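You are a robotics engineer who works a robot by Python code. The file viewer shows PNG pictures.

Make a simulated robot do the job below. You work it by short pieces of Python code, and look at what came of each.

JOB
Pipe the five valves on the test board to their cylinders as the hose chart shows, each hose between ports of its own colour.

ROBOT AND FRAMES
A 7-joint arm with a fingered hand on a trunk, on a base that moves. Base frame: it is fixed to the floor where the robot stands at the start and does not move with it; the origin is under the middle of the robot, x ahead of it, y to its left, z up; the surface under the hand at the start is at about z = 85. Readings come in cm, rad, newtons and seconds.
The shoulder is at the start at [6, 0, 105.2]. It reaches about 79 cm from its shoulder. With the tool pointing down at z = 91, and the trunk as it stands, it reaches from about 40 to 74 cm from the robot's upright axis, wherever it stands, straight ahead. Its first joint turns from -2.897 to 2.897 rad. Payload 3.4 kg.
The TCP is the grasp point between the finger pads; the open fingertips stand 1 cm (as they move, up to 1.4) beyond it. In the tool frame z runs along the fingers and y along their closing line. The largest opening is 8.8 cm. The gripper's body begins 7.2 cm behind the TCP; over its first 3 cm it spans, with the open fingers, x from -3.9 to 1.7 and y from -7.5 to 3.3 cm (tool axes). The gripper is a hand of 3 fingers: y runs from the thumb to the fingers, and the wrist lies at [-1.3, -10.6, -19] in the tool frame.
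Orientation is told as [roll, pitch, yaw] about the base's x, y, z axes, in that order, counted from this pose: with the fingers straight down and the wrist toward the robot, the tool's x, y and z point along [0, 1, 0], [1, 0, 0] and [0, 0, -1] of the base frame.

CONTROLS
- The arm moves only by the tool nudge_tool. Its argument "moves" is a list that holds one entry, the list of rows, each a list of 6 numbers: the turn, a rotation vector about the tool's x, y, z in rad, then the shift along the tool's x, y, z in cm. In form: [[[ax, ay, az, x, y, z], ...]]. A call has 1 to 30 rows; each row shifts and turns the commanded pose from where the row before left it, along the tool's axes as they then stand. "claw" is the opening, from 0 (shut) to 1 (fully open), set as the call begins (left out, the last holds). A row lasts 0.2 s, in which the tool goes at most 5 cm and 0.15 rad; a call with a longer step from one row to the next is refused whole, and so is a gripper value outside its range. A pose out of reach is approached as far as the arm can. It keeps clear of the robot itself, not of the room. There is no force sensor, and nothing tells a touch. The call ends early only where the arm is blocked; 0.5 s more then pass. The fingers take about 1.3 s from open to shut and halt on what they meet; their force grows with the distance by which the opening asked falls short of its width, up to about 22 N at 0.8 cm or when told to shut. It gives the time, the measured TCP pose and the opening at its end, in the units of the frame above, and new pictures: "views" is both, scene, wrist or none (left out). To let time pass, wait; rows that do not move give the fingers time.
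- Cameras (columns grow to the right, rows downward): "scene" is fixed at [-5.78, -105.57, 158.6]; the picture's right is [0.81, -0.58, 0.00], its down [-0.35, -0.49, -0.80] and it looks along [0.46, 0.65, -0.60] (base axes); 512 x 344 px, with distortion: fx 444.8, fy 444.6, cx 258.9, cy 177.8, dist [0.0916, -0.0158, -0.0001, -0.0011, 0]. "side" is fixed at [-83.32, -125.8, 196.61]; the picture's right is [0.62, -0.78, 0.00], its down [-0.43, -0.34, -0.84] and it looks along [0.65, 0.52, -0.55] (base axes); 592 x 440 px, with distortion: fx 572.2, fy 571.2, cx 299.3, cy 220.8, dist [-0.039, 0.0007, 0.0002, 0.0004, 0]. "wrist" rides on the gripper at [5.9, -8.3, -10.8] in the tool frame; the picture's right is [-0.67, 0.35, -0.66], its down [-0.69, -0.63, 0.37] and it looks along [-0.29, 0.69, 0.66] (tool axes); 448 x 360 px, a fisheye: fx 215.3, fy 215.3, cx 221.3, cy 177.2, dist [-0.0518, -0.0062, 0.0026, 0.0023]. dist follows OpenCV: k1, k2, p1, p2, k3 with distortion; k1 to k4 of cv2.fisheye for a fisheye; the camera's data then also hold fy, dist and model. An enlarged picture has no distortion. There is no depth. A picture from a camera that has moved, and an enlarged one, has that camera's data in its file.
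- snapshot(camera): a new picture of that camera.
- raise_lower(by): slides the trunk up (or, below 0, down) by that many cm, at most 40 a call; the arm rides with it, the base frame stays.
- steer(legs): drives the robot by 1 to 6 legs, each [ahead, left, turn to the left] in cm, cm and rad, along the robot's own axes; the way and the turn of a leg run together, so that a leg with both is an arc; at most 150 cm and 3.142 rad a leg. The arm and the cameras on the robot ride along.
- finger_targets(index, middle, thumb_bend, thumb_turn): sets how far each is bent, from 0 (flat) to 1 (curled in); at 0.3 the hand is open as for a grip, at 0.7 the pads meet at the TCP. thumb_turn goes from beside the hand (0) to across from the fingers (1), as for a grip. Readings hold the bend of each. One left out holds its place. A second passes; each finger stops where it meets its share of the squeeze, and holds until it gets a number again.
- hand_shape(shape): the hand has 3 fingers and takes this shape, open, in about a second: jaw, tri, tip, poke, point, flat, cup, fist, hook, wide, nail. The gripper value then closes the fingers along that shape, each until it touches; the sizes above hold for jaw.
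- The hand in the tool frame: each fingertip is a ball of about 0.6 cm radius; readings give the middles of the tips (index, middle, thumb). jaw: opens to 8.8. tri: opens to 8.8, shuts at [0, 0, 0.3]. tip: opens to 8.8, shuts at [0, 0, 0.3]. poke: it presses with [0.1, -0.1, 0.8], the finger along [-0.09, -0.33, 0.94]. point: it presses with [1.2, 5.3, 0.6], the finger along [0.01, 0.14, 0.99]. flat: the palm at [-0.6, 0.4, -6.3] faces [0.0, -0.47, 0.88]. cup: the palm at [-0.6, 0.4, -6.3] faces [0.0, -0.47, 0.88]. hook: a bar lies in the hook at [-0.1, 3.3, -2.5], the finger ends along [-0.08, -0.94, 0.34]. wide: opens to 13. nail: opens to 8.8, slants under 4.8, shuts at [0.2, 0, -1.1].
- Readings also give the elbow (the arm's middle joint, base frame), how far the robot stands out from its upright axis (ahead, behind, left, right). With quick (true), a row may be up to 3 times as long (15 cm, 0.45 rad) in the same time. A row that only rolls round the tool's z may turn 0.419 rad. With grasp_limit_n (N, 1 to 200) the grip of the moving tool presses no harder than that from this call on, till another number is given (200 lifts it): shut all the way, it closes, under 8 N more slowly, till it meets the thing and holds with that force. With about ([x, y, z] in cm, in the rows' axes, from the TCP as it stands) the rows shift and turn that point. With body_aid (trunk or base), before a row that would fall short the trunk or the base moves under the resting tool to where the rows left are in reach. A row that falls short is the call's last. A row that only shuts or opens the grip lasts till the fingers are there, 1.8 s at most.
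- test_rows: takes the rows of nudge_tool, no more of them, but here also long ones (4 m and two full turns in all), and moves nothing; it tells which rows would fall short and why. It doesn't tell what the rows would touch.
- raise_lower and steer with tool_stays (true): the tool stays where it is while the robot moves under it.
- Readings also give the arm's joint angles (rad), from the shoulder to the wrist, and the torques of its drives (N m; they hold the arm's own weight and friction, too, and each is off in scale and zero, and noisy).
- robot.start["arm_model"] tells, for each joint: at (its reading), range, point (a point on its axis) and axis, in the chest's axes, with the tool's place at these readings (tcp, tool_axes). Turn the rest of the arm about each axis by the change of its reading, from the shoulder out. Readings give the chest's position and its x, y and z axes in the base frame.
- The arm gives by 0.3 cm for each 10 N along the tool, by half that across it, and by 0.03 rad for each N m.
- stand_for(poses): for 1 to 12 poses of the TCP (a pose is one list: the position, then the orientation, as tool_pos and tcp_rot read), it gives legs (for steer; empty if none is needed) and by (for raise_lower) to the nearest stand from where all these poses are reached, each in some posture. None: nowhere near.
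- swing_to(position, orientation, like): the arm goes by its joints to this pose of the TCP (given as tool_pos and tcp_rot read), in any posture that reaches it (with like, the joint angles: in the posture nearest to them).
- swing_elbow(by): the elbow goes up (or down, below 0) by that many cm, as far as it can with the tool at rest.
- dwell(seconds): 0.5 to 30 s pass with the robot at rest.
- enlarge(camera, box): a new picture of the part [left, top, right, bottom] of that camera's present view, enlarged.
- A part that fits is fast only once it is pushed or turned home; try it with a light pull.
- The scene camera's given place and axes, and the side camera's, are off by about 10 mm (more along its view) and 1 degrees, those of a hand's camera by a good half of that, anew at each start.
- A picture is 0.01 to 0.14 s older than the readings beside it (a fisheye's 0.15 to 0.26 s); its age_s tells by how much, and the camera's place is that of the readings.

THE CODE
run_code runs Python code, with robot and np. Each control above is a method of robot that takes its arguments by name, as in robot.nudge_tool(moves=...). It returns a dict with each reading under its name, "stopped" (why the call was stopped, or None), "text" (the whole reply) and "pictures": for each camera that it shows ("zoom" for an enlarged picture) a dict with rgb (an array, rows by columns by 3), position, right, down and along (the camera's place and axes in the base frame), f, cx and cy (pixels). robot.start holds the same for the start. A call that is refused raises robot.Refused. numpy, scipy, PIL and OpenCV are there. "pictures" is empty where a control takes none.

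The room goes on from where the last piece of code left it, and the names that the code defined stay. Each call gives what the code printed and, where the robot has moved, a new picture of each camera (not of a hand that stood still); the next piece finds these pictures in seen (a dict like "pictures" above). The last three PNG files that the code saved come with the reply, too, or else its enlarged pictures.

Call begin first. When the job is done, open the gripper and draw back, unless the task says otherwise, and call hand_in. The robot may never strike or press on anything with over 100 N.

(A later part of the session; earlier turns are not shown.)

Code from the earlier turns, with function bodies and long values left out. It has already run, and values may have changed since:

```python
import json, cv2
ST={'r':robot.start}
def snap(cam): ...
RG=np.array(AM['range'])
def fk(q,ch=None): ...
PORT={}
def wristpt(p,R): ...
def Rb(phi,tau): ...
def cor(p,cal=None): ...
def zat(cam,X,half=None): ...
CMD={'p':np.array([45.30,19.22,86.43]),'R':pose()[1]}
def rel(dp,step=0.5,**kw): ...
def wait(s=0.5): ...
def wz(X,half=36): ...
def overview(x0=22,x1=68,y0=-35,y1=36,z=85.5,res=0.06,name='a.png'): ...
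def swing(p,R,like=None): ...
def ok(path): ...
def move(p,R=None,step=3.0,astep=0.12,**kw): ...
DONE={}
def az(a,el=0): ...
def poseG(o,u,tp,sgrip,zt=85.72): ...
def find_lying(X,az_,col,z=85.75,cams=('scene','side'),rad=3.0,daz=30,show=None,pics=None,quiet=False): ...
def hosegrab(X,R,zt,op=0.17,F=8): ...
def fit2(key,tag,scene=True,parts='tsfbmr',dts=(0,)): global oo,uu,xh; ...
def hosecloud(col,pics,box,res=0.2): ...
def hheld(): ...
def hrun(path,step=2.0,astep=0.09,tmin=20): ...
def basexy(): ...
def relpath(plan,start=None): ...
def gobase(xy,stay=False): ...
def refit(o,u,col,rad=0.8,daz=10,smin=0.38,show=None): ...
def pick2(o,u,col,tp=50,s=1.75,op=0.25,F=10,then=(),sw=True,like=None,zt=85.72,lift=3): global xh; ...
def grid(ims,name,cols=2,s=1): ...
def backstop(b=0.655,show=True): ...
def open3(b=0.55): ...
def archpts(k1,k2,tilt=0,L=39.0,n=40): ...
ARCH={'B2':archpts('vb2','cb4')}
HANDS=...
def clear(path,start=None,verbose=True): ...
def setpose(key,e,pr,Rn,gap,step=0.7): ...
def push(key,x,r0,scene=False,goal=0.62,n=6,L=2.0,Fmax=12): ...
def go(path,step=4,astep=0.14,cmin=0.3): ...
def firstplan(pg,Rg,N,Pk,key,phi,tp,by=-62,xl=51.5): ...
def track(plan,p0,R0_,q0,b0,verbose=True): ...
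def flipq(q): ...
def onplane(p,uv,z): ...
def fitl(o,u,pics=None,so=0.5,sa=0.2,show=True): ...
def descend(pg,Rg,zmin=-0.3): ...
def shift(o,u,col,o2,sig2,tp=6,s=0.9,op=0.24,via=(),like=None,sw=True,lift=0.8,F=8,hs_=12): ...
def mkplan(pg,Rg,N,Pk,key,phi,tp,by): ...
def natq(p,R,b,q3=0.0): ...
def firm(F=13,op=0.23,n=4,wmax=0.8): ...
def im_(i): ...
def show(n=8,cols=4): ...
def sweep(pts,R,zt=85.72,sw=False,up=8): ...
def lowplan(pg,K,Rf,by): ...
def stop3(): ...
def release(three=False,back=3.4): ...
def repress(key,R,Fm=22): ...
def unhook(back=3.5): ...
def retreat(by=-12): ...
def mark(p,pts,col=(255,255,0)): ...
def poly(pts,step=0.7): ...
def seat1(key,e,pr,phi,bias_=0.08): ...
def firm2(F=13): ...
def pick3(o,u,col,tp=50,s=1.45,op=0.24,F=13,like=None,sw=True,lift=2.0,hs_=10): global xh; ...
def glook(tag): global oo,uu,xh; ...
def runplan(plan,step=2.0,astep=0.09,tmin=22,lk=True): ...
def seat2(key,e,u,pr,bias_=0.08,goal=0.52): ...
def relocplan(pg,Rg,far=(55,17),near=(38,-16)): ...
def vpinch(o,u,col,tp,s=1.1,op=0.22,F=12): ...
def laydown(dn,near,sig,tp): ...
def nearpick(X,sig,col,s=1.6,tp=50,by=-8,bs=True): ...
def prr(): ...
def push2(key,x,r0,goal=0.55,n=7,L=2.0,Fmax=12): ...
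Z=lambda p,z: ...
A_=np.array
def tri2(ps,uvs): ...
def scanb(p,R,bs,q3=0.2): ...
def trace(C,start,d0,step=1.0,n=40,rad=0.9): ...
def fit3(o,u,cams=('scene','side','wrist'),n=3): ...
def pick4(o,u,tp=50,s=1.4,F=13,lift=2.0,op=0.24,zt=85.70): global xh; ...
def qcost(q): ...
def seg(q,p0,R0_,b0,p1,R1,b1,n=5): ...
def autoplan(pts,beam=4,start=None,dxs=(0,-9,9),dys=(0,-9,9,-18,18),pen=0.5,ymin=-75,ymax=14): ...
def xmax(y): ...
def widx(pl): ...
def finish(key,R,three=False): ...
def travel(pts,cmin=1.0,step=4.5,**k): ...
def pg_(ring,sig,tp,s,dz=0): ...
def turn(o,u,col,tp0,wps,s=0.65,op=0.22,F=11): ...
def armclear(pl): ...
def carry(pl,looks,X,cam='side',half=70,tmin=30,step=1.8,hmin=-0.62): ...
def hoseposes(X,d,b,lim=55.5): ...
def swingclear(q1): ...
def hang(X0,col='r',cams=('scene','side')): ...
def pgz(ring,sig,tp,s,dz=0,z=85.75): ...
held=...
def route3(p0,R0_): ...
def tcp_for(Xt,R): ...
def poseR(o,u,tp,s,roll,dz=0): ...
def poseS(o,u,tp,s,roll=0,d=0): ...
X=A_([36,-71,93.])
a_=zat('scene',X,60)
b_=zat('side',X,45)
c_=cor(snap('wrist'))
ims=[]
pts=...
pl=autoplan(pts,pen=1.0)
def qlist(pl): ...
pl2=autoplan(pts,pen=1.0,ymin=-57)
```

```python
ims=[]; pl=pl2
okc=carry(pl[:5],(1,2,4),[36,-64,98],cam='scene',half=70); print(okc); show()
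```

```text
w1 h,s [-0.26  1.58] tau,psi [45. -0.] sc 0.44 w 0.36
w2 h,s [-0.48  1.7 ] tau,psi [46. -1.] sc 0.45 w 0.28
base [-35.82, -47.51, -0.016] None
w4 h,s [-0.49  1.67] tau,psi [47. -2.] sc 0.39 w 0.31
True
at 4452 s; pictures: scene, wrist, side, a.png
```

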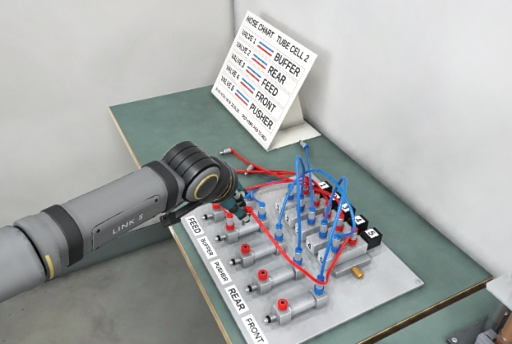

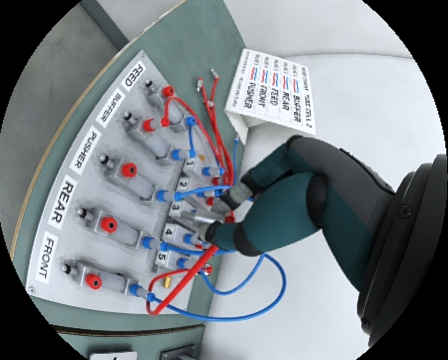

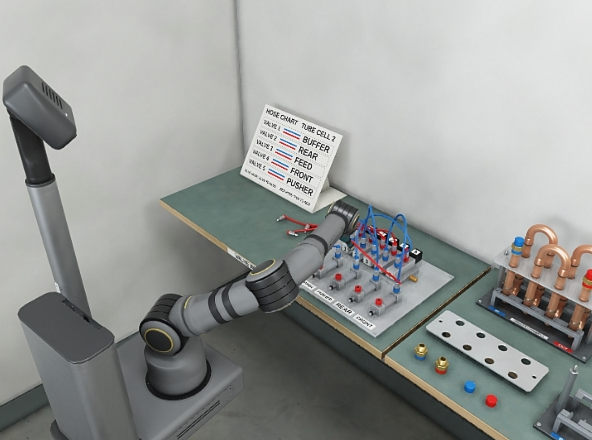

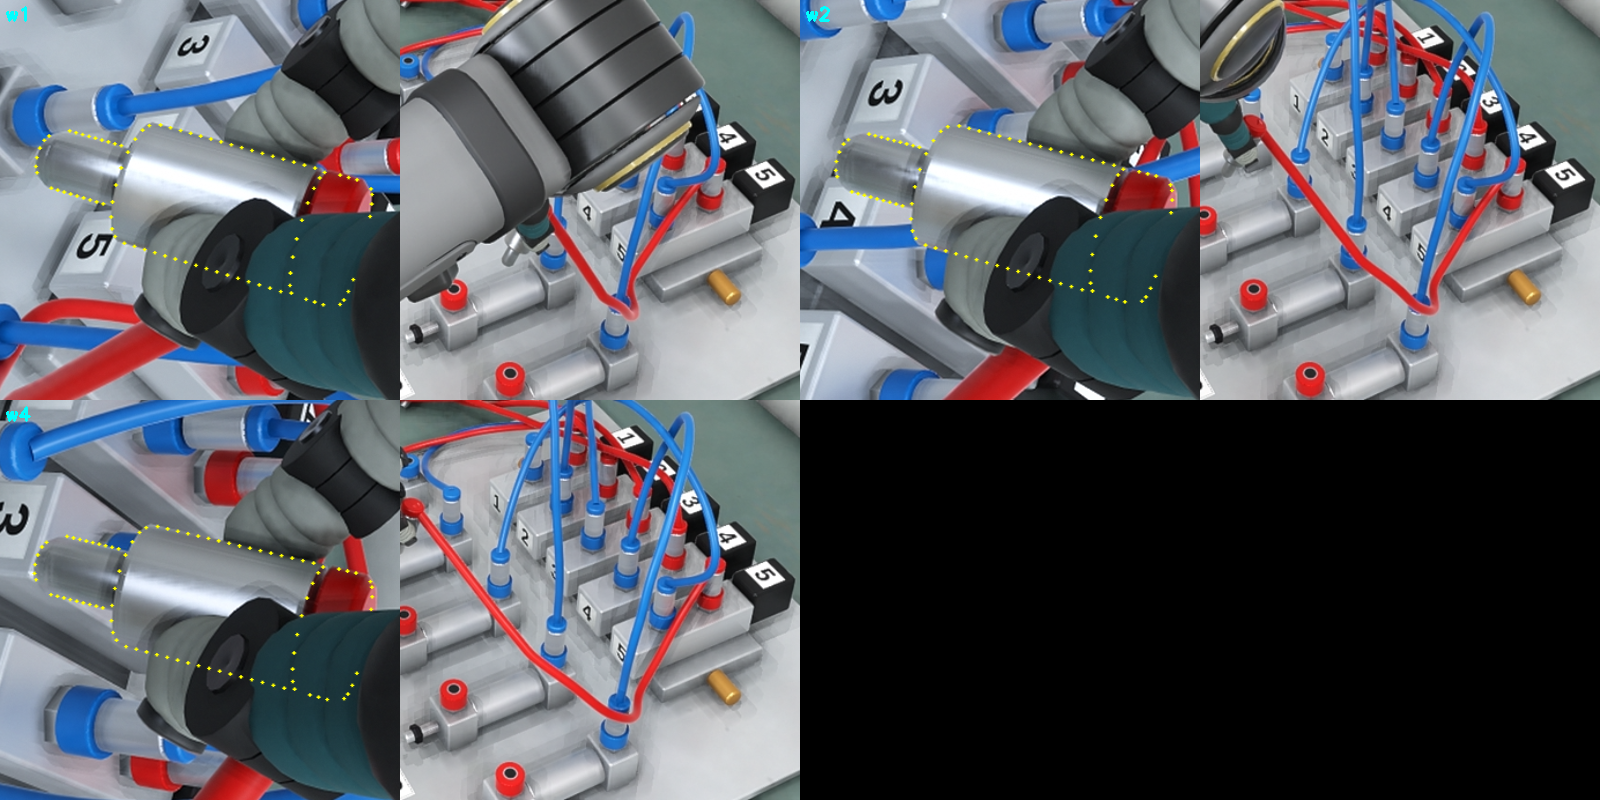

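```python
ims=[]
move(A_([25.8,-56.5,102.]),Rb(-30,58),step=1.2,astep=0.07); gobase((-36,-32),True)
pts=[(A_([26.5,-55.5,98.5]),Rb(-30,50)),(A_([28.3,-51.7,96.5]),Rb(-30,47))]
okc=carry(pts,(0,1),[32,-60,95],cam='scene',half=60,step=1.2); print(okc,ST['r']['joint angles']); show()
```

```text
base [-35.93, -31.91, -0.012] None
w0 h,s [-0.3   1.58] tau,psi [42. -3.] sc 0.42 w 0.38
w1 h,s [-0.33  1.58] tau,psi [45. -2.] sc 0.42 w 0.33
True [1.204, 1.311, 1.292, 1.391, -0.862, 0.45, -1.48]
at 4462 s; pictures: scene, wrist, side, a.png
```

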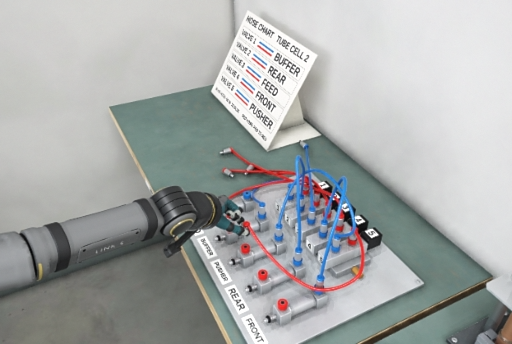

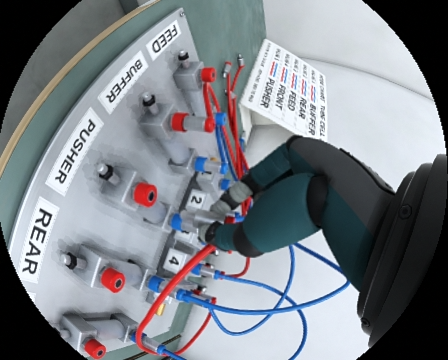

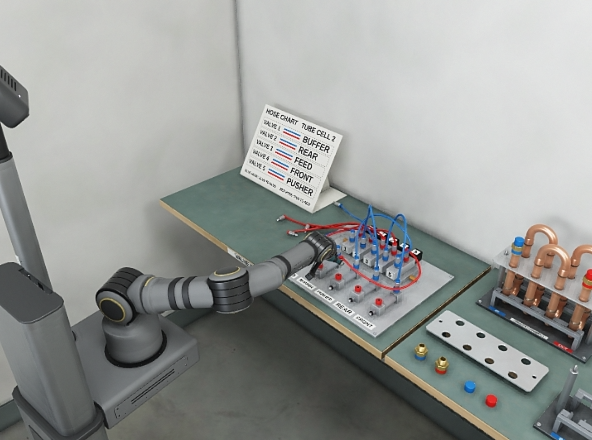

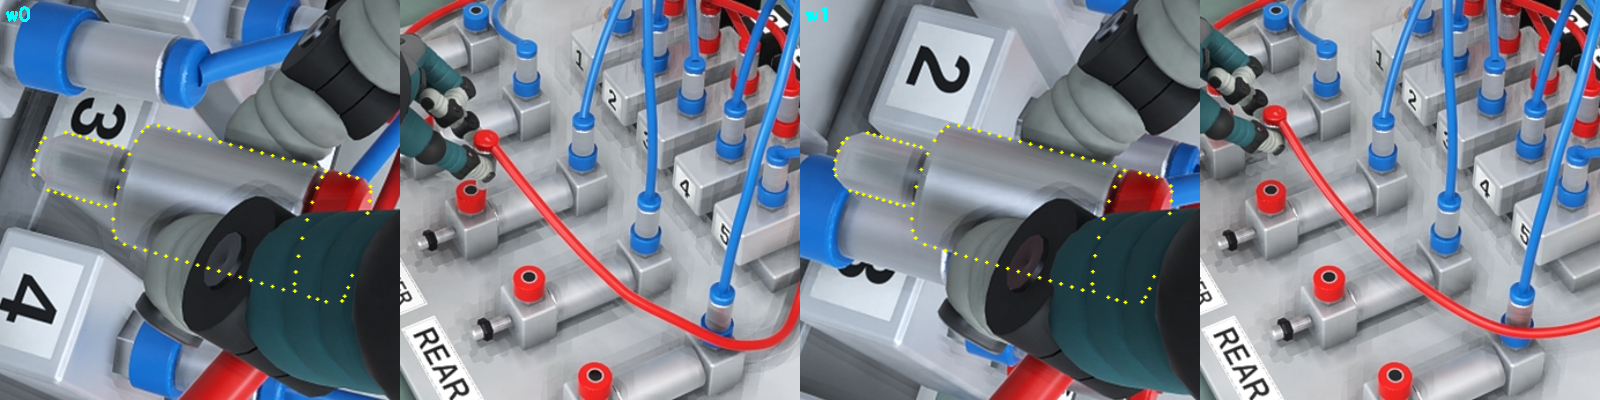

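```python
ims=[]; key='cr3'
e,u,pr=fit2(key,'over',scene=False)
x=seat1(key,e,pr,-30); print(x); show()
```

```text
over h,s [-0.29  1.58] tau 46 sc 0.44 0.00 wrist tip [-0.29 -0.65  3.21] both [-0.29 -0.65  3.21] axis [-0.04 -0.02 -1.  ] n 3
  b h,s [-0.27  1.62] tau 47 sc 0.46 0.00 wrist tip [0.19 0.12 0.7 ] both [0.19 0.12 0.7 ] axis [ 0.02  0.01 -1.  ] n 3
  enter [(-0.05, -0.5), (-0.2, 0.6), (-0.35, 1.4), (-0.5, 2.3)]
  cr3 gap 0.94 lean(deg) x -2.8 y 2.4 off [-0.01  0.  ] score 0.41 n 2
  cr3 gap 0.86 lean(deg) x -1.5 y 2.5 off [-0.    0.01] score 0.38 n 1
   F [-1.8  0.5  5. ] 0.41 [ 0.74 -1.24]
  cr3 gap 0.81 lean(deg) x -1.0 y 2.0 off [0.01 0.  ] score 0.35 n 1
   F [-1.5  1.8  7. ] 0.41 [ 0.89 -1.24]
  cr3 gap 0.67 lean(deg) x -2.0 y 0.6 off [-0.03  0.02] score 0.37 n 1
   F [1.2 2.1 6.2] 0.41 [ 0.89 -1.24]
  cr3 gap 0.59 lean(deg) x -3.3 y -1.9 off [-0.01  0.01] score 0.38 n 1
   F [-1.7  0.6  8.1] 0.48 [ 0.76 -1.21]
  cr3 gap 0.54 lean(deg) x -2.8 y -1.4 off [ 0.01 -0.  ] score 0.36 n 1
   F [-2.5 -0.3 10.2] 0.48 [ 0.76 -1.21]
[ 0.54 -0.05 -0.02  0.01 -0.  ]
at 4475 s; pictures: scene, wrist, side, a.png
```

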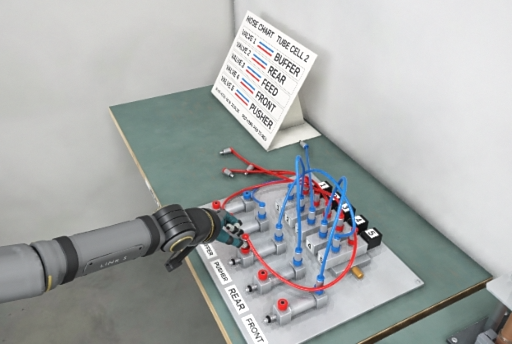

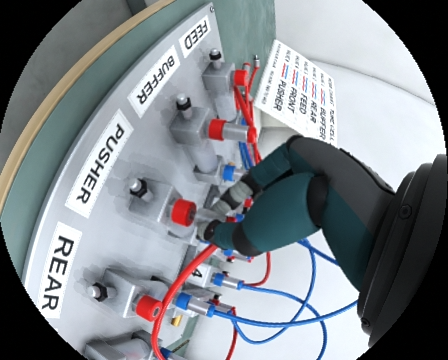

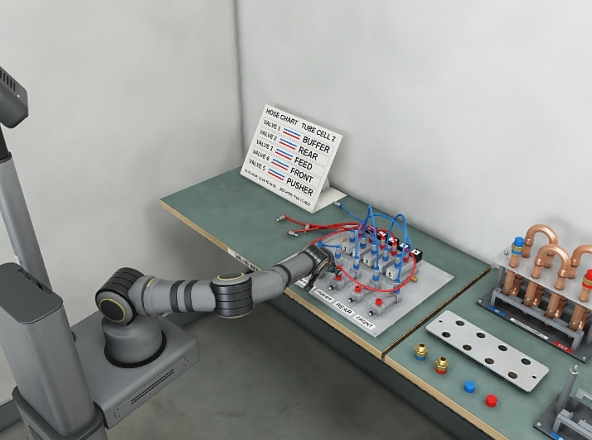

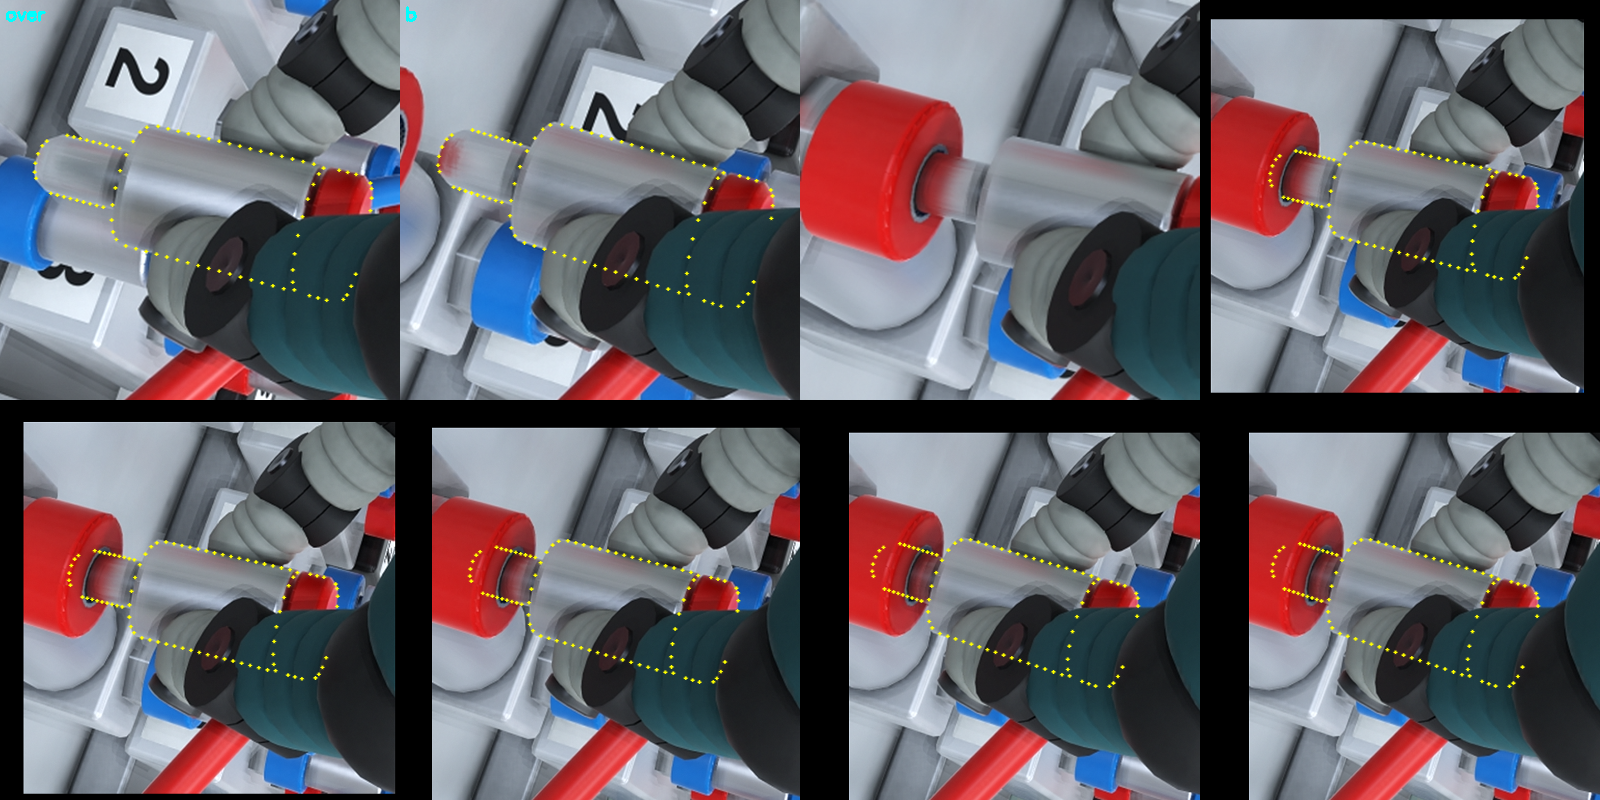

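```python
ims=[]
x=finish('cr3',Rb(-30,50)); print(x,ST['r']['joint angles']); ims.append(zat('scene',PORT['cr3']+[0,0,1.5],20)); show()
```

```text
cr3 gap 0.54 lean(deg) x 0.4 y -0.5 off [-0.04  0.01] score 0.49 n 3
  cr3 gap 0.48 lean(deg) x 1.8 y -0.6 off [-0.01 -0.01] score 0.56 n 2
  press 0 over 0.64 F [-1.  0. 13.] gap 0.48 lean -0.5 -1.7 [0.02, 0.89, 0.25]
  press 1 over 0.67 F [-3. -0. 15.] gap 0.30 lean 0.4 0.4 [0.02, 0.89, 0.25]
  press 2 over 0.61 F [-2.  0. 14.] gap 0.06 lean -0.7 0.8 [0.02, 0.89, 0.25]
  press 3 over 0.79 F [-3. -0. 17.] gap 0.00 lean -1.6 0.5 [0.02, 0.89, 0.25]
  press 4 over 0.84 F [-5. -1. 20.] gap -0.01 lean -1.2 0.5 [0.13, 0.8, 0.43]
  cr3 gap -0.00 lean(deg) x -0.2 y 0.5 off [-0.05 -0.02] score 0.54 n 2
  cr3 gap -0.05 lean(deg) x 0.8 y 0.6 off [-0.03 -0.01] score 0.51 n 3
[-0.05  0.01  0.01 -0.03 -0.01] [1.29, 1.237, 1.278, 1.553, -0.857, 0.424, -1.4]
at 4501 s; pictures: scene, wrist, side, a.png
```

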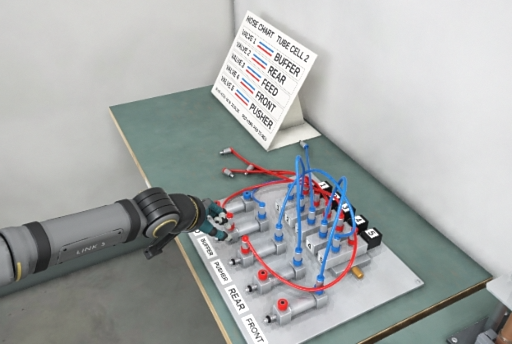

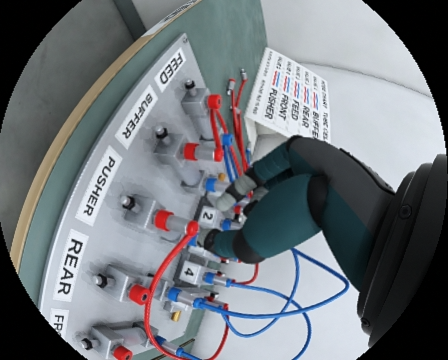

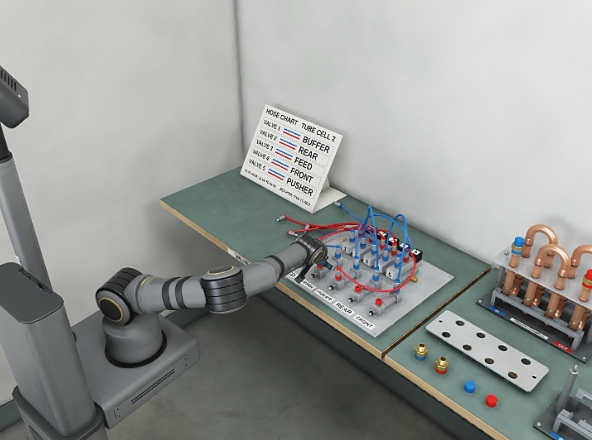

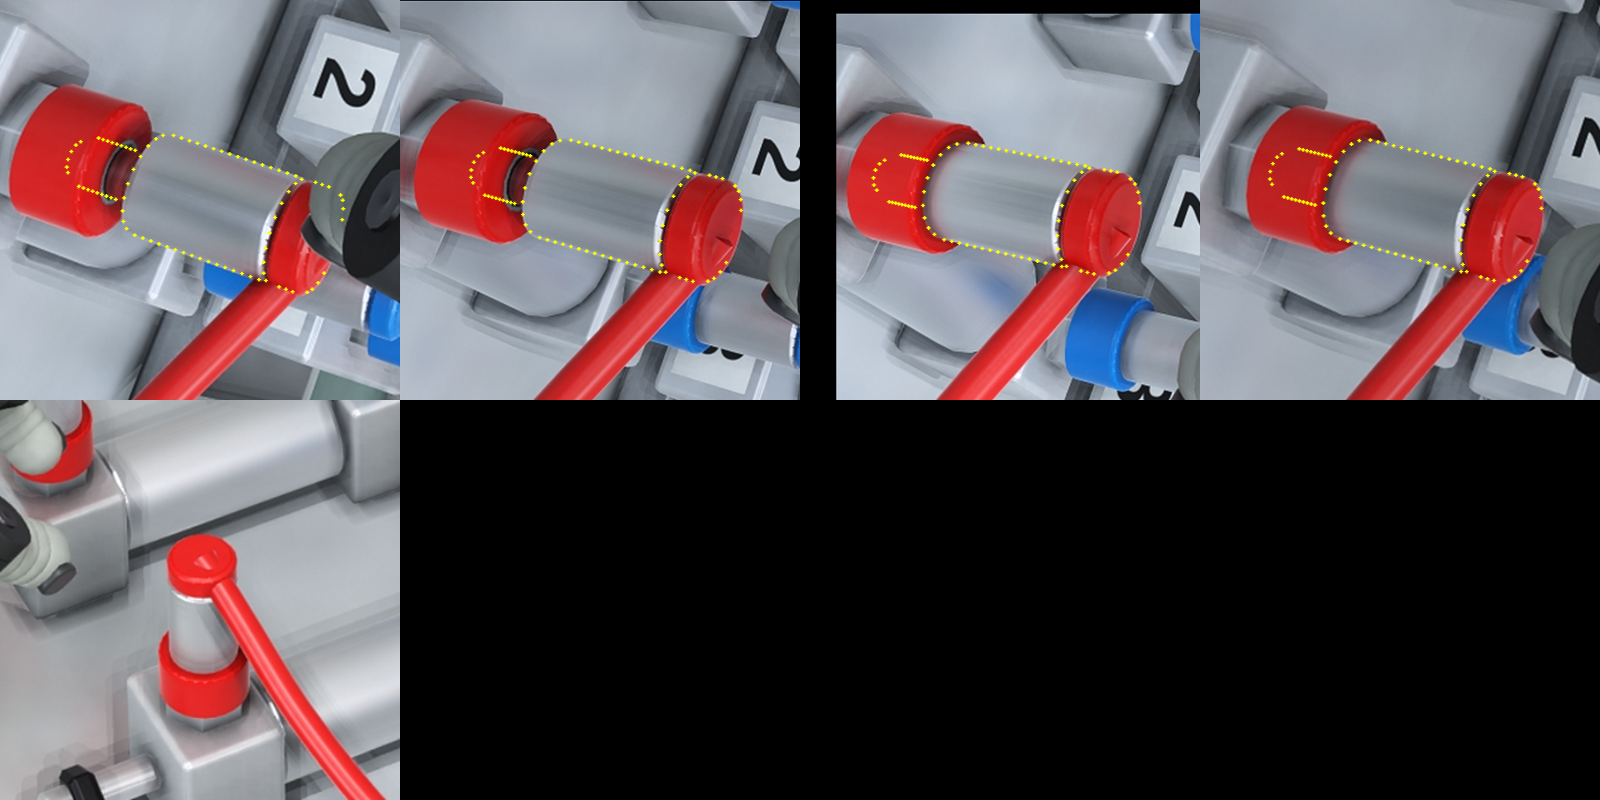

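```python
print(DONE); DONE['cr3']=-0.05
ARCH['R3']=poly([[28.8,-51.4,93.2],[29.8,-55,91],[30.5,-60,90],[33,-67,90],[38,-72,89],[45,-71,90],[47.7,-63.4,94.5]])
rel([-6,0,8],step=3); wait()
overview(x0=22,x1=78,y0=-62,y1=0,z=85.6,res=0.05)
```

```text
{'vb1': 1, 'cb2': 1, 'vr1': 1, 'cr2': 1, 'vb2': 1, 'cb4': 1, 'vr2': 1, 'vr3': 1, 'vr4': 1, 'vb3': 1, 'vr5': 1, 'vb4': 1, 'cb3': 1, 'vb5': 1, 'cr3': 1}
at 4503 s; pictures: scene, wrist, side, a.png
```

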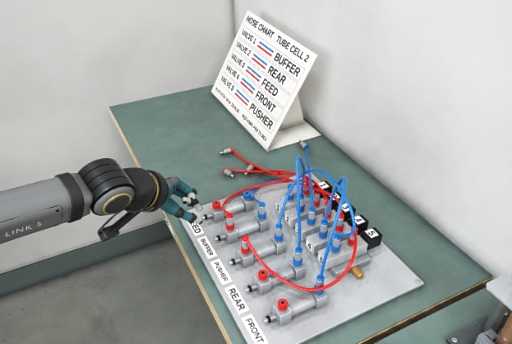

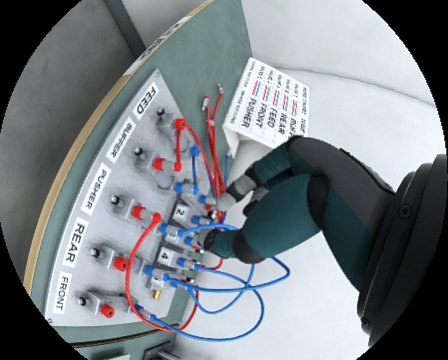

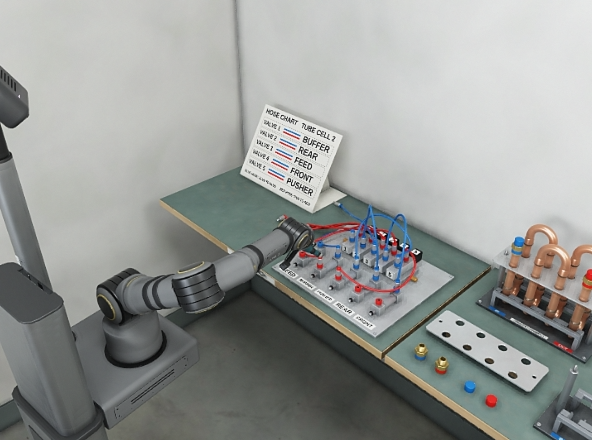

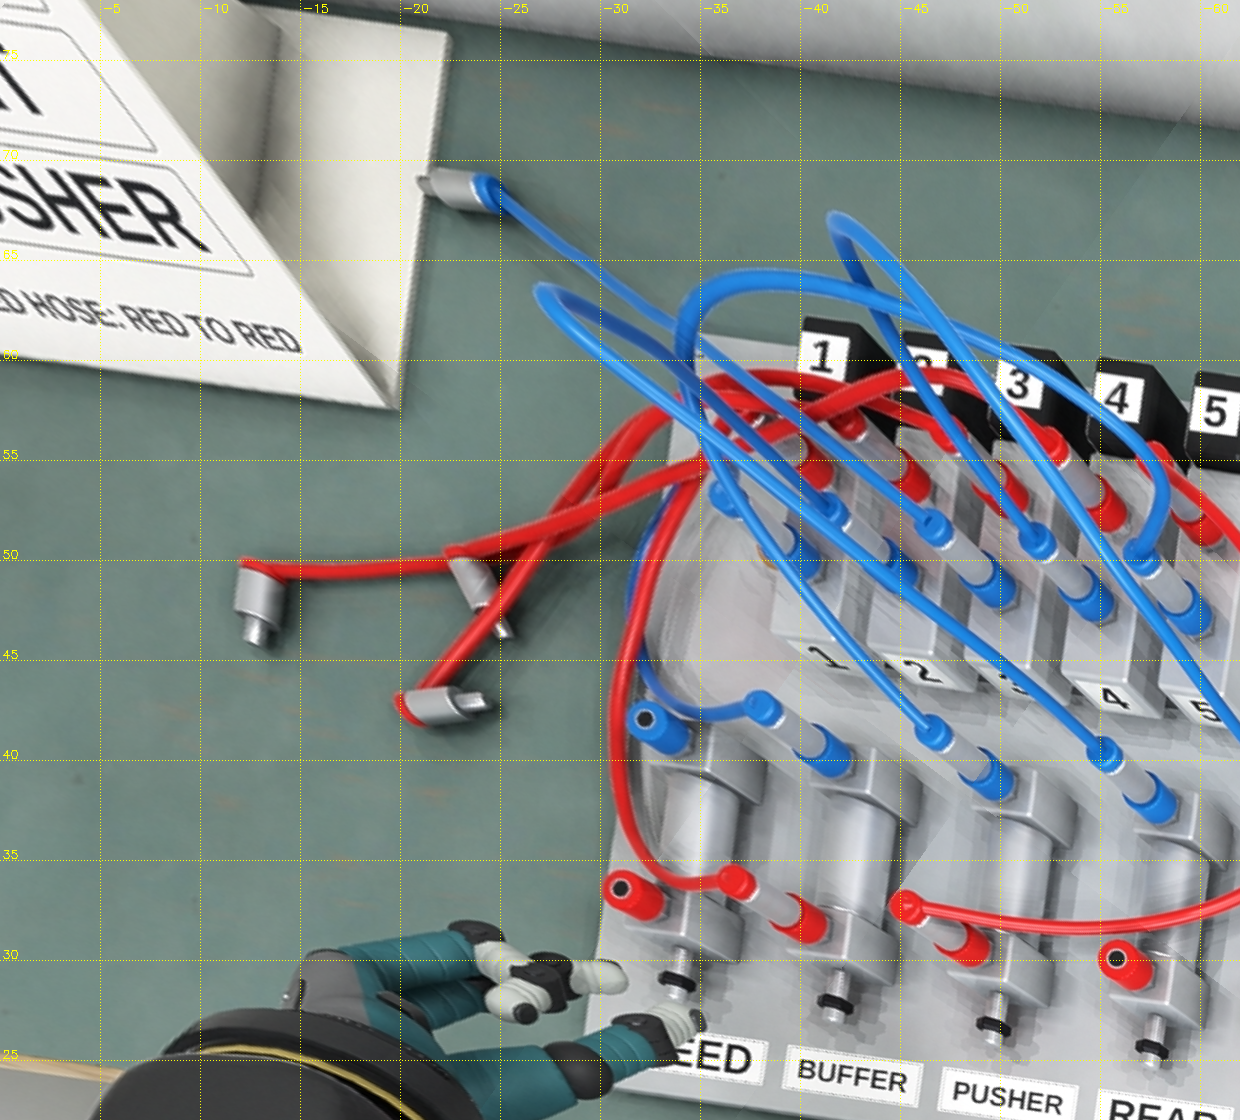

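```python
print([ (y,round(xmax(y),1)) for y in (-50,-40,-30,-20,-10,0,10)], ST['r']['chest position'], ST['r']['trunk travel left (down, up)'],np.array(fk(np.array(ST['r']['joint angles']))[2])[1])
print(HANDS); print({k:v.shape for k,v in ARCH.items()})
print(ARCH['V1'][::6].round(1).tolist())
```

```text
[(-50, -8.3), (-40, -6.4), (-30, -4.5), (-20, -3.6), (-10, -3.6), (0, -3.6), (10, -3.6)] [-35.94, -32.04, 111.01] [-58.4, 0.6] [-29.87 -32.13 111.04]
[('cam', [5.9, -8.3, -10.8], 2.3), ('brk', [4.5, -8.8, -13.5], 1.3), ('brk', [2.5, -9, -16], 1.5), ('wrist', [-1.3, -10.6, -19], 4.8), ('body', [-1.2, -6.5, -14], 3.8), ('body', [-1.1, -3.5, -10], 3.2), ('body', [-1.1, 0.3, -8.5], 2.9), ('knk', [-0.3, 3.4, -6.5], 1.6), ('idx', [0, 4.2, -3.5], 1.1), ('idx', [0, 2.6, -1.3], 0.8), ('thb', [0, -4.2, -6], 1.6), ('thb', [0, -3.4, -3], 1.0), ('tips', [0, 0, 0], 1.6)]
{'B2': (40, 3), 'R1': (37, 3), 'R5': (12, 3), 'B3': (53, 3), 'V1': (54, 3), 'B5': (53, 3), 'B4': (50, 3), 'chart': (930, 3), 'sol': (105, 3), 'cu': (283, 3), 'wall': (987, 3), 'R3': (57, 3)}
[[49.8, -44.5, 94.5], [49.9, -40.2, 93.2], [50.0, -36.0, 92.0], [47.0, -33.5, 90.0], [44.0, -31.0, 88.0], [39.8, -32.4, 88.9], [35.7, -33.8, 89.8], [33.4, -37.0, 90.9], [31.6, -40.7, 92.1]]
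at 4503 s; pictures: none, as the robot has not moved
```

```python
ims=[]
X=A_([63,-30,86.5]); a_=zat('scene',X,30); b_=zat('side',X,30)
C=hosecloud('blue',[a_,b_],[(54,70),(-42,-22),(85.2,92)]); print(len(C))
ims+=[a_,b_]
o,u=find_lying(A_([68.7,-23.5,85.75]),85,'blue',rad=1.5,daz=20,show=ims)
for yy in np.arange(-26,-40,-1.5):
    m=np.abs(C[:,1]-yy)<0.3
    if m.sum(): print(yy,C[m].mean(0).round(1),C[m].min(0).round(1),C[m].max(0).round(1))
show()
```

```text
5627
plug [ 68.47 -22.36  85.75] az 82.6 scores 5.3 0.49
-26.0 [ 67.  -26.   86.6] [ 66.  -26.2  85.2] [ 67.8 -25.8  87.8]
-27.5 [ 65.7 -27.6  87.1] [ 64.6 -27.8  85.6] [ 66.6 -27.4  89. ]
-29.0 [ 64.7 -29.   87.2] [ 64.2 -29.2  86.4] [ 65.4 -28.8  88. ]
-30.5 [ 63.4 -30.6  87.9] [ 62.8 -30.8  86.8] [ 64.2 -30.4  88.8]
-32.0 [ 62.3 -32.   88.4] [ 61.6 -32.2  87.4] [ 63.  -31.8  89.4]
-33.5 [ 60.9 -33.6  89.2] [ 58.2 -33.8  88.2] [ 61.6 -33.4  91.4]
-35.0 [ 59.7 -35.   89.9] [ 57.4 -35.2  89. ] [ 60.4 -34.8  91.8]
-36.5 [ 60.7 -36.6  87.3] [ 54.6 -36.8  85.2] [ 64.8 -36.4  91.8]
-38.0 [ 59.9 -38.   87.5] [ 54.  -38.2  85.2] [ 65.  -37.8  91.8]
-39.5 [ 58.9 -39.6  88.3] [ 54.  -39.8  85.2] [ 63.4 -39.4  91.8]
at 4503 s; pictures: a.png
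```

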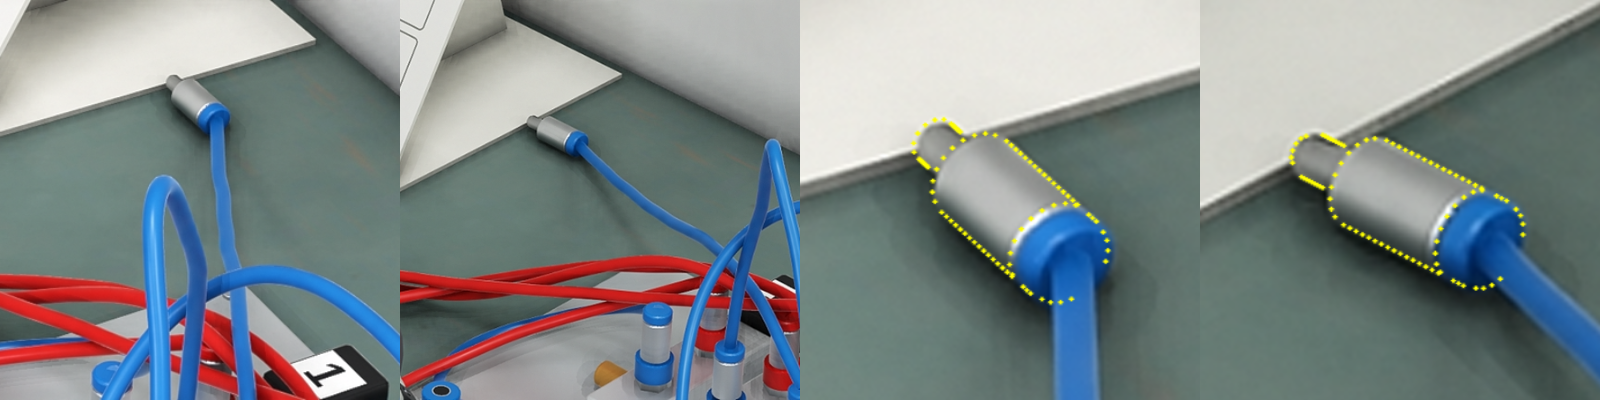

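```python
Xh=A_([65.6,-27.7,86.3])
for sg,tp in ((49,20),(49,30),(40,25)):
    pg,Rg=poseS(Xh,az(sg),tp,0); print(sg,tp,'wrist',wristpt(pg,Rg).round(1)); clear([(pg,Rg)],start=(pg+[0,0,12],Rg))
    scanb(pg,Rg,[(-4.6,-28),(-4,-18),(-6.5,-40)])
pg,Rg=poseG(A_([63,-26.3,85.75]),az(28),50,1.35); print('plug pinch wrist',wristpt(pg,Rg).round(1)); clear([(pg,Rg)],start=(pg+[0,0,12],Rg)); scanb(pg,Rg,[(-4.6,-28),(-4,-18),(-6.5,-40),(-12,-28)])
```

```text
49 20 wrist [ 52.5 -26.7 104. ]
clear [(0, -0.5, 'tips', 'B3')]
(-4.6, -28) [[0.08, 1.08, 0.2, 1.16, -1.1, 0.37, 1.72], [0.08, 1.08, 0.2, 1.16, 2.04, -0.37, -1.42]]
(-4, -18) [[0.27, 1.09, 0.2, 1.16, -0.86, 0.26, 1.35], [0.27, 1.09, 0.2, 1.16, 2.28, -0.26, -1.8]]
(-6.5, -40) [[-0.18, 1.26, 0.2, 0.82, -0.98, 0.59, 1.7], [-0.18, 1.26, 0.2, 0.82, 2.16, -0.59, -1.44]]
49 30 wrist [ 50.5 -28.9 102.3]
clear [(0, -0.5, 'tips', 'B3')]
(-4.6, -28) [[0.13, 1.05, 0.2, 1.29, 1.51, -0.18, -0.81], [0.13, 1.05, 0.2, 1.29, -1.63, 0.18, 2.33]]
(-4, -18) [[0.33, 1.07, 0.2, 1.25, -0.9, 0.05, 1.45], [0.33, 1.07, 0.2, 1.25, 2.24, -0.05, -1.68], [0.3, 1.07, 0.15, 1.25, -2.84, -0.02, -2.85]]
(-6.5, -40) [[-0.12, 1.18, 0.2, 1.04, -1.29, 0.37, 2.12], [-0.12, 1.18, 0.2, 1.04, 1.85, -0.37, -1.02]]
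40 25 wrist [ 51.6 -25.6 103.2]
clear [(0, -0.5, 'tips', 'B3')]
(-4.6, -28) [[0.06, 1.07, 0.2, 1.21, -1.34, 0.4, 2.13], [0.06, 1.07, 0.2, 1.21, 1.81, -0.4, -1.01]]
(-4, -18) [[0.26, 1.07, 0.2, 1.22, -1.26, 0.27, 1.92], [0.26, 1.07, 0.2, 1.22, 1.88, -0.27, -1.22]]
(-6.5, -40) [[-0.19, 1.25, 0.2, 0.87, -1.12, 0.62, 2.03], [-0.19, 1.25, 0.2, 0.88, 2.02, -0.62, -1.12]]
plug pinch wrist [ 43.  -25.   97.1]
clear [(0, 0.4, 'idx', 'B3')]
(-4.6, -28) [[0.07, 1.0, 0.2, 1.65, 0.61, -0.64, 0.61], [0.07, 1.0, 0.2, 1.65, -2.53, 0.64, -2.54]]
(-4, -18) [[0.32, 1.0, 0.2, 1.66, 0.27, -0.56, 0.76], [0.32, 1.0, 0.21, 1.65, -2.84, 0.56, -2.41]]
(-6.5, -40) [[-0.21, 1.11, 0.2, 1.4, 1.03, -0.69, 0.34], [-0.21, 1.11, 0.2, 1.4, -2.11, 0.69, -2.8]]
(-12, -28) [[0.05, 1.2, 0.2, 1.2, 0.87, -0.47, 0.28], [0.05, 1.2, 0.2, 1.2, -2.27, 0.47, -2.86]]
at 4503 s; pictures: none, as the robot has not moved
```

```python
ims=[]
rel([-3,0,12],step=4); gobase((-36,-28))
pg,Rg=poseS(Xh,az(47),20,0); b1=A_([-4.7,-28]); d=np.r_[basexy()-b1,0]
pre=pg+[0,0,24]+d
qs=natq(pre,Rg,basexy(),0.2); print([q.round(2) for q in qs]); q1=[q for q in qs if q[5]<0][0]
if swingclear(q1)>5:
    swing(pre,Rg,like=q1); print(ST['r']['joint angles'])
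```

```text
base [-35.88, -27.78, -0.011] None
[array([ 0.05,  0.75,  0.2 ,  0.93, -0.52,  0.83,  1.14]), array([ 0.05,  0.75,  0.2 ,  0.93,  2.63, -0.83, -2.01])]
swing clear (11.9, 'tips', 'B2') zmin 110
[0.106, 0.768, 0.318, 0.93, 2.52, -0.845, -1.969]
at 4510 s; pictures: scene, wrist, side
```

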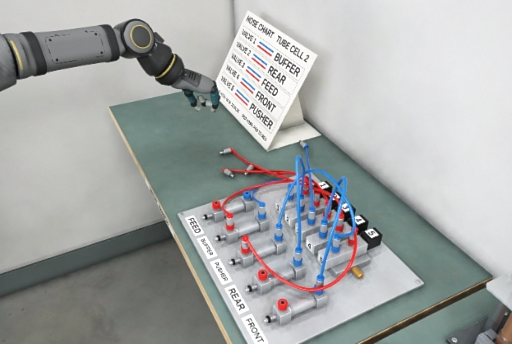

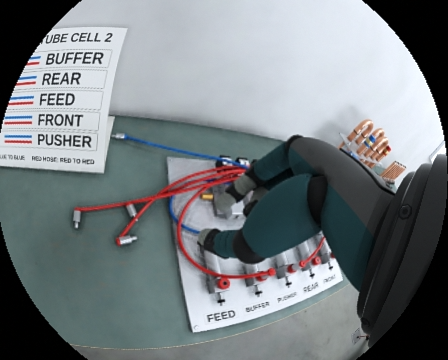

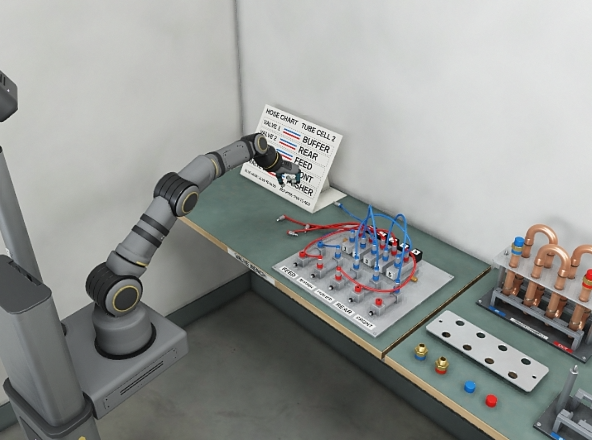

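```python
ims=[]
gobase((-16,-28)); wait(); vA=cor(snap('wrist')); vA2=wz(A_([54,-38,90.]),70); ims+=[vA['rgb'],vA2]
gobase((-4.7,-28)); print(CMD['p'])
if ok([(pg+[0,0,9],Rg),(pg,Rg)]):
    clear([(pg+[0,0,9],Rg)]); move(pg+[0,0,9],Rg,step=4); wait()
    vB=wz(A_([65.5,-27.5,86.]),55); ims+=[snap('wrist')['rgb'],vB]
show()
```

```text
base [-15.75, -28.3, -0.018] None
base [-5.37, -28.16, -0.011] None
[ 65.32 -27.57 110.66]
clear [(0, 6.3, 'idx', 'wall')]
at 4516 s; pictures: scene, wrist, side, a.png
```

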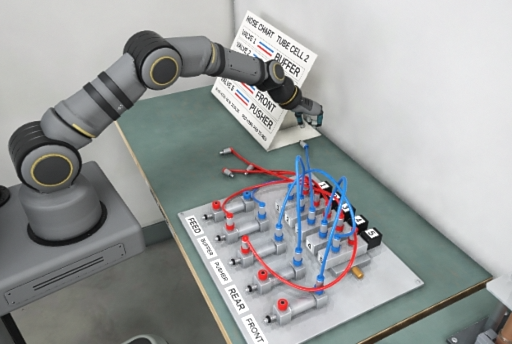

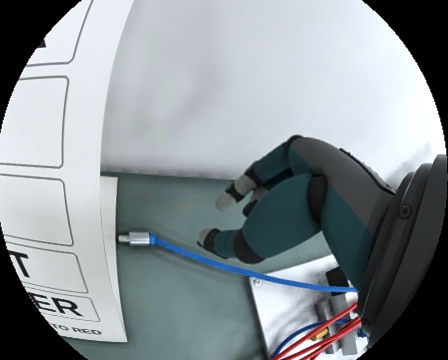

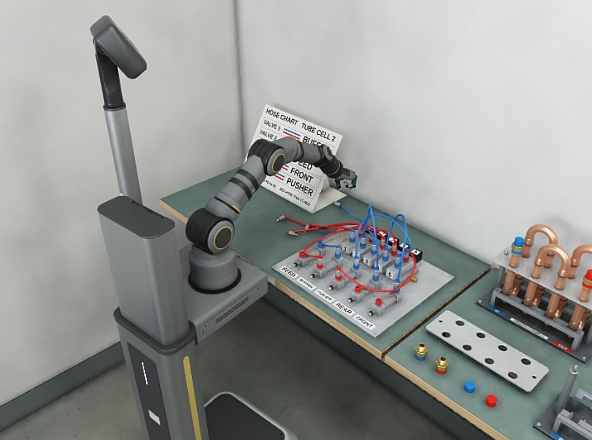

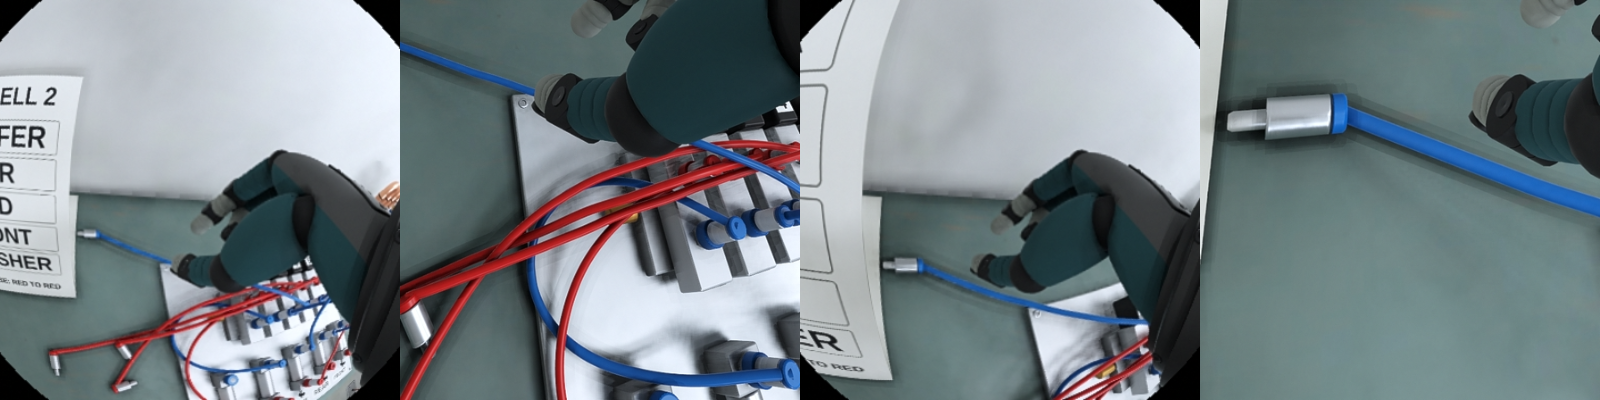

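```python
ims=[]
im=vA2['rgb']; H=im.shape[0]; c=im[int(H*0.25):int(H*0.6),int(H*0.62):]; ims.append(cv2.resize(c,(400,400),interpolation=cv2.INTER_CUBIC))
X=A_([51.5,-46,93.]); ims+=[zat('scene',X,18),zat('side',X,16),wz(X,40)]
grid([cv2.resize(im_(i),(600,600),interpolation=cv2.INTER_CUBIC) for i in ims],'a.png',2)
```

```text
at 4516 s; pictures: a.png
```

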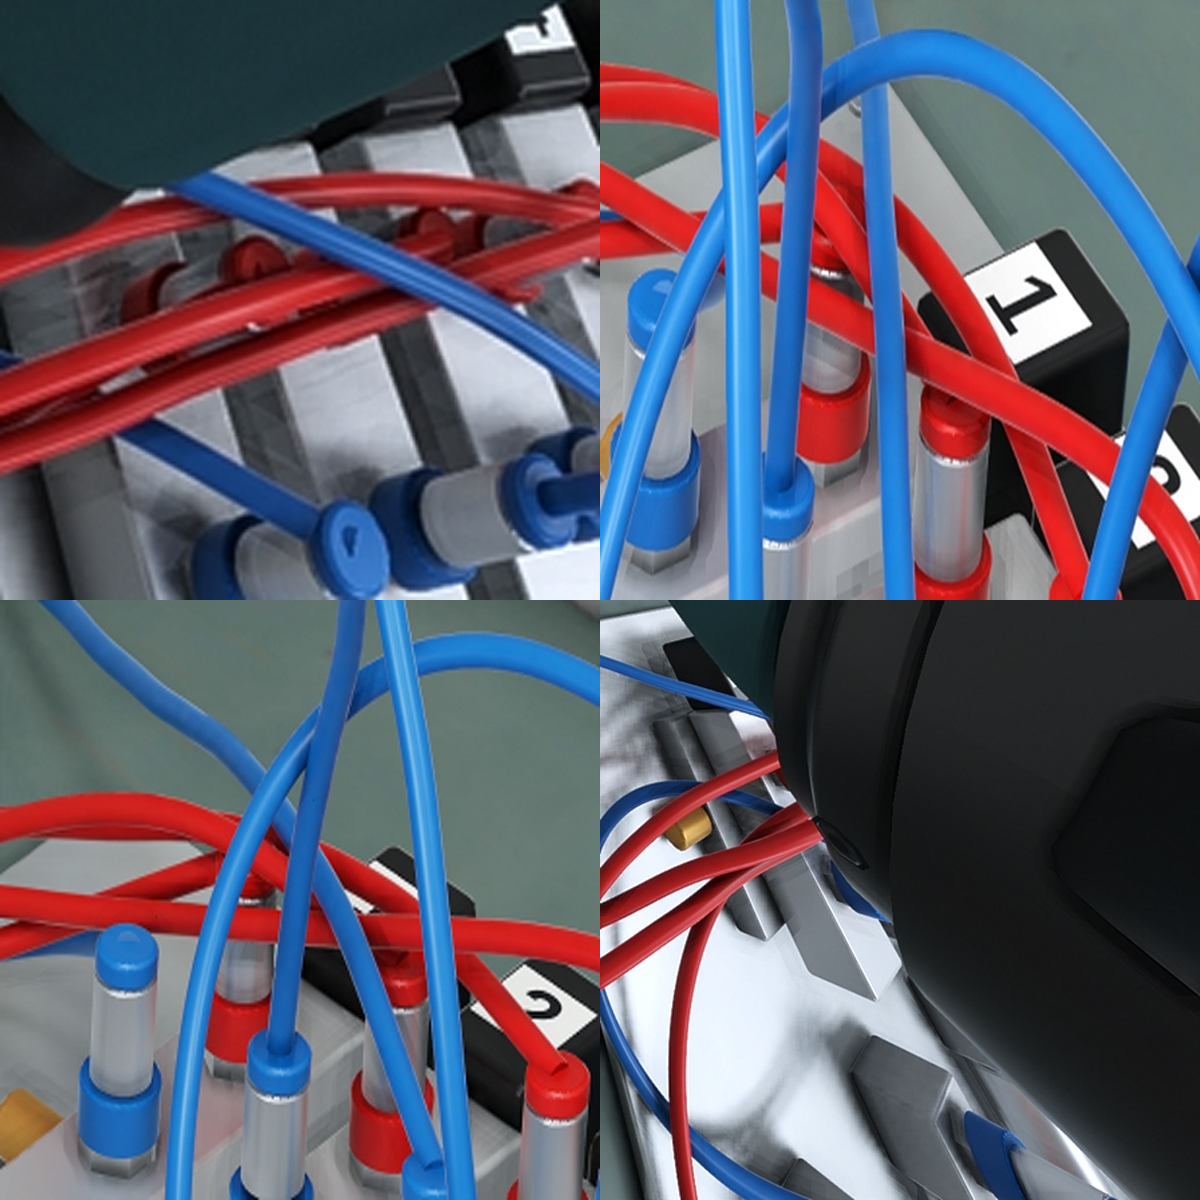

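```python
ims=[]
a_=zat('scene',A_([64,-29,86.5]),24)
C=hosecloud('blue',[vB,a_],[(58,70),(-37,-23),(85.1,90)],res=0.12)
for yy in np.arange(-25.5,-34,-1.0):
    m=np.abs(C[:,1]-yy)<0.2
    if m.sum(): print(yy,C[m].mean(0).round(2),m.sum())
o,u,sc=refit(A_([68.47,-22.36,85.75]),az(83),'blue',show=ims); show()
```

```text
-25.5 [ 67.41 -25.48  86.06] 324
-26.5 [ 66.56 -26.5   86.47] 550
-27.5 [ 65.76 -27.52  86.77] 444
-28.5 [ 65.04 -28.48  86.92] 469
-29.5 [ 64.4  -29.5   86.77] 623
-30.5 [ 63.65 -30.52  86.9 ] 475
-31.5 [ 62.91 -31.48  87.18] 523
-32.5 [ 62.34 -32.48  86.84] 468
-33.5 [ 62.17 -33.51  85.58] 115
  refit [ 68.31 -22.24] az 82.7 sc 0.60
at 4516 s; pictures: a.png
```

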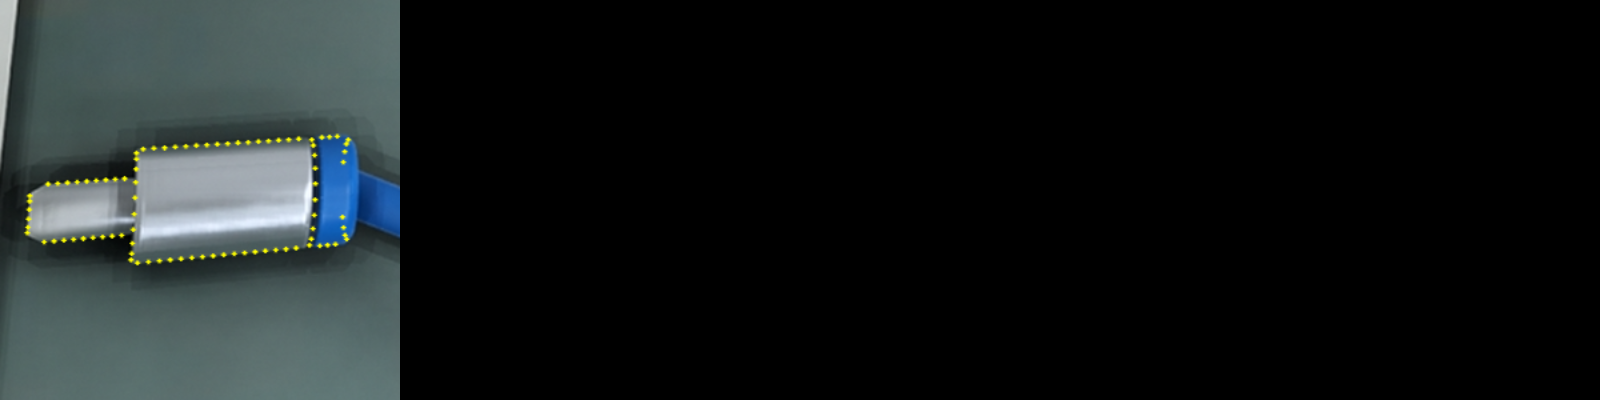

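```python
ims=[]
Xh=A_([66.15,-27.1,86.3]); _,Rg=poseS(Xh,az(50),20,0)
hosegrab(Xh,Rg,86.15,op=0.2,F=8); print(held()); show()
```

```text
hose pinch w 0.0 [[0.07, 0.52, 0.34], [-0.66, -0.36, -4.53], [-0.06, -0.68, 0.26]]
1.2000000000000002
at 4525 s; pictures: scene, wrist, side, a.png
```

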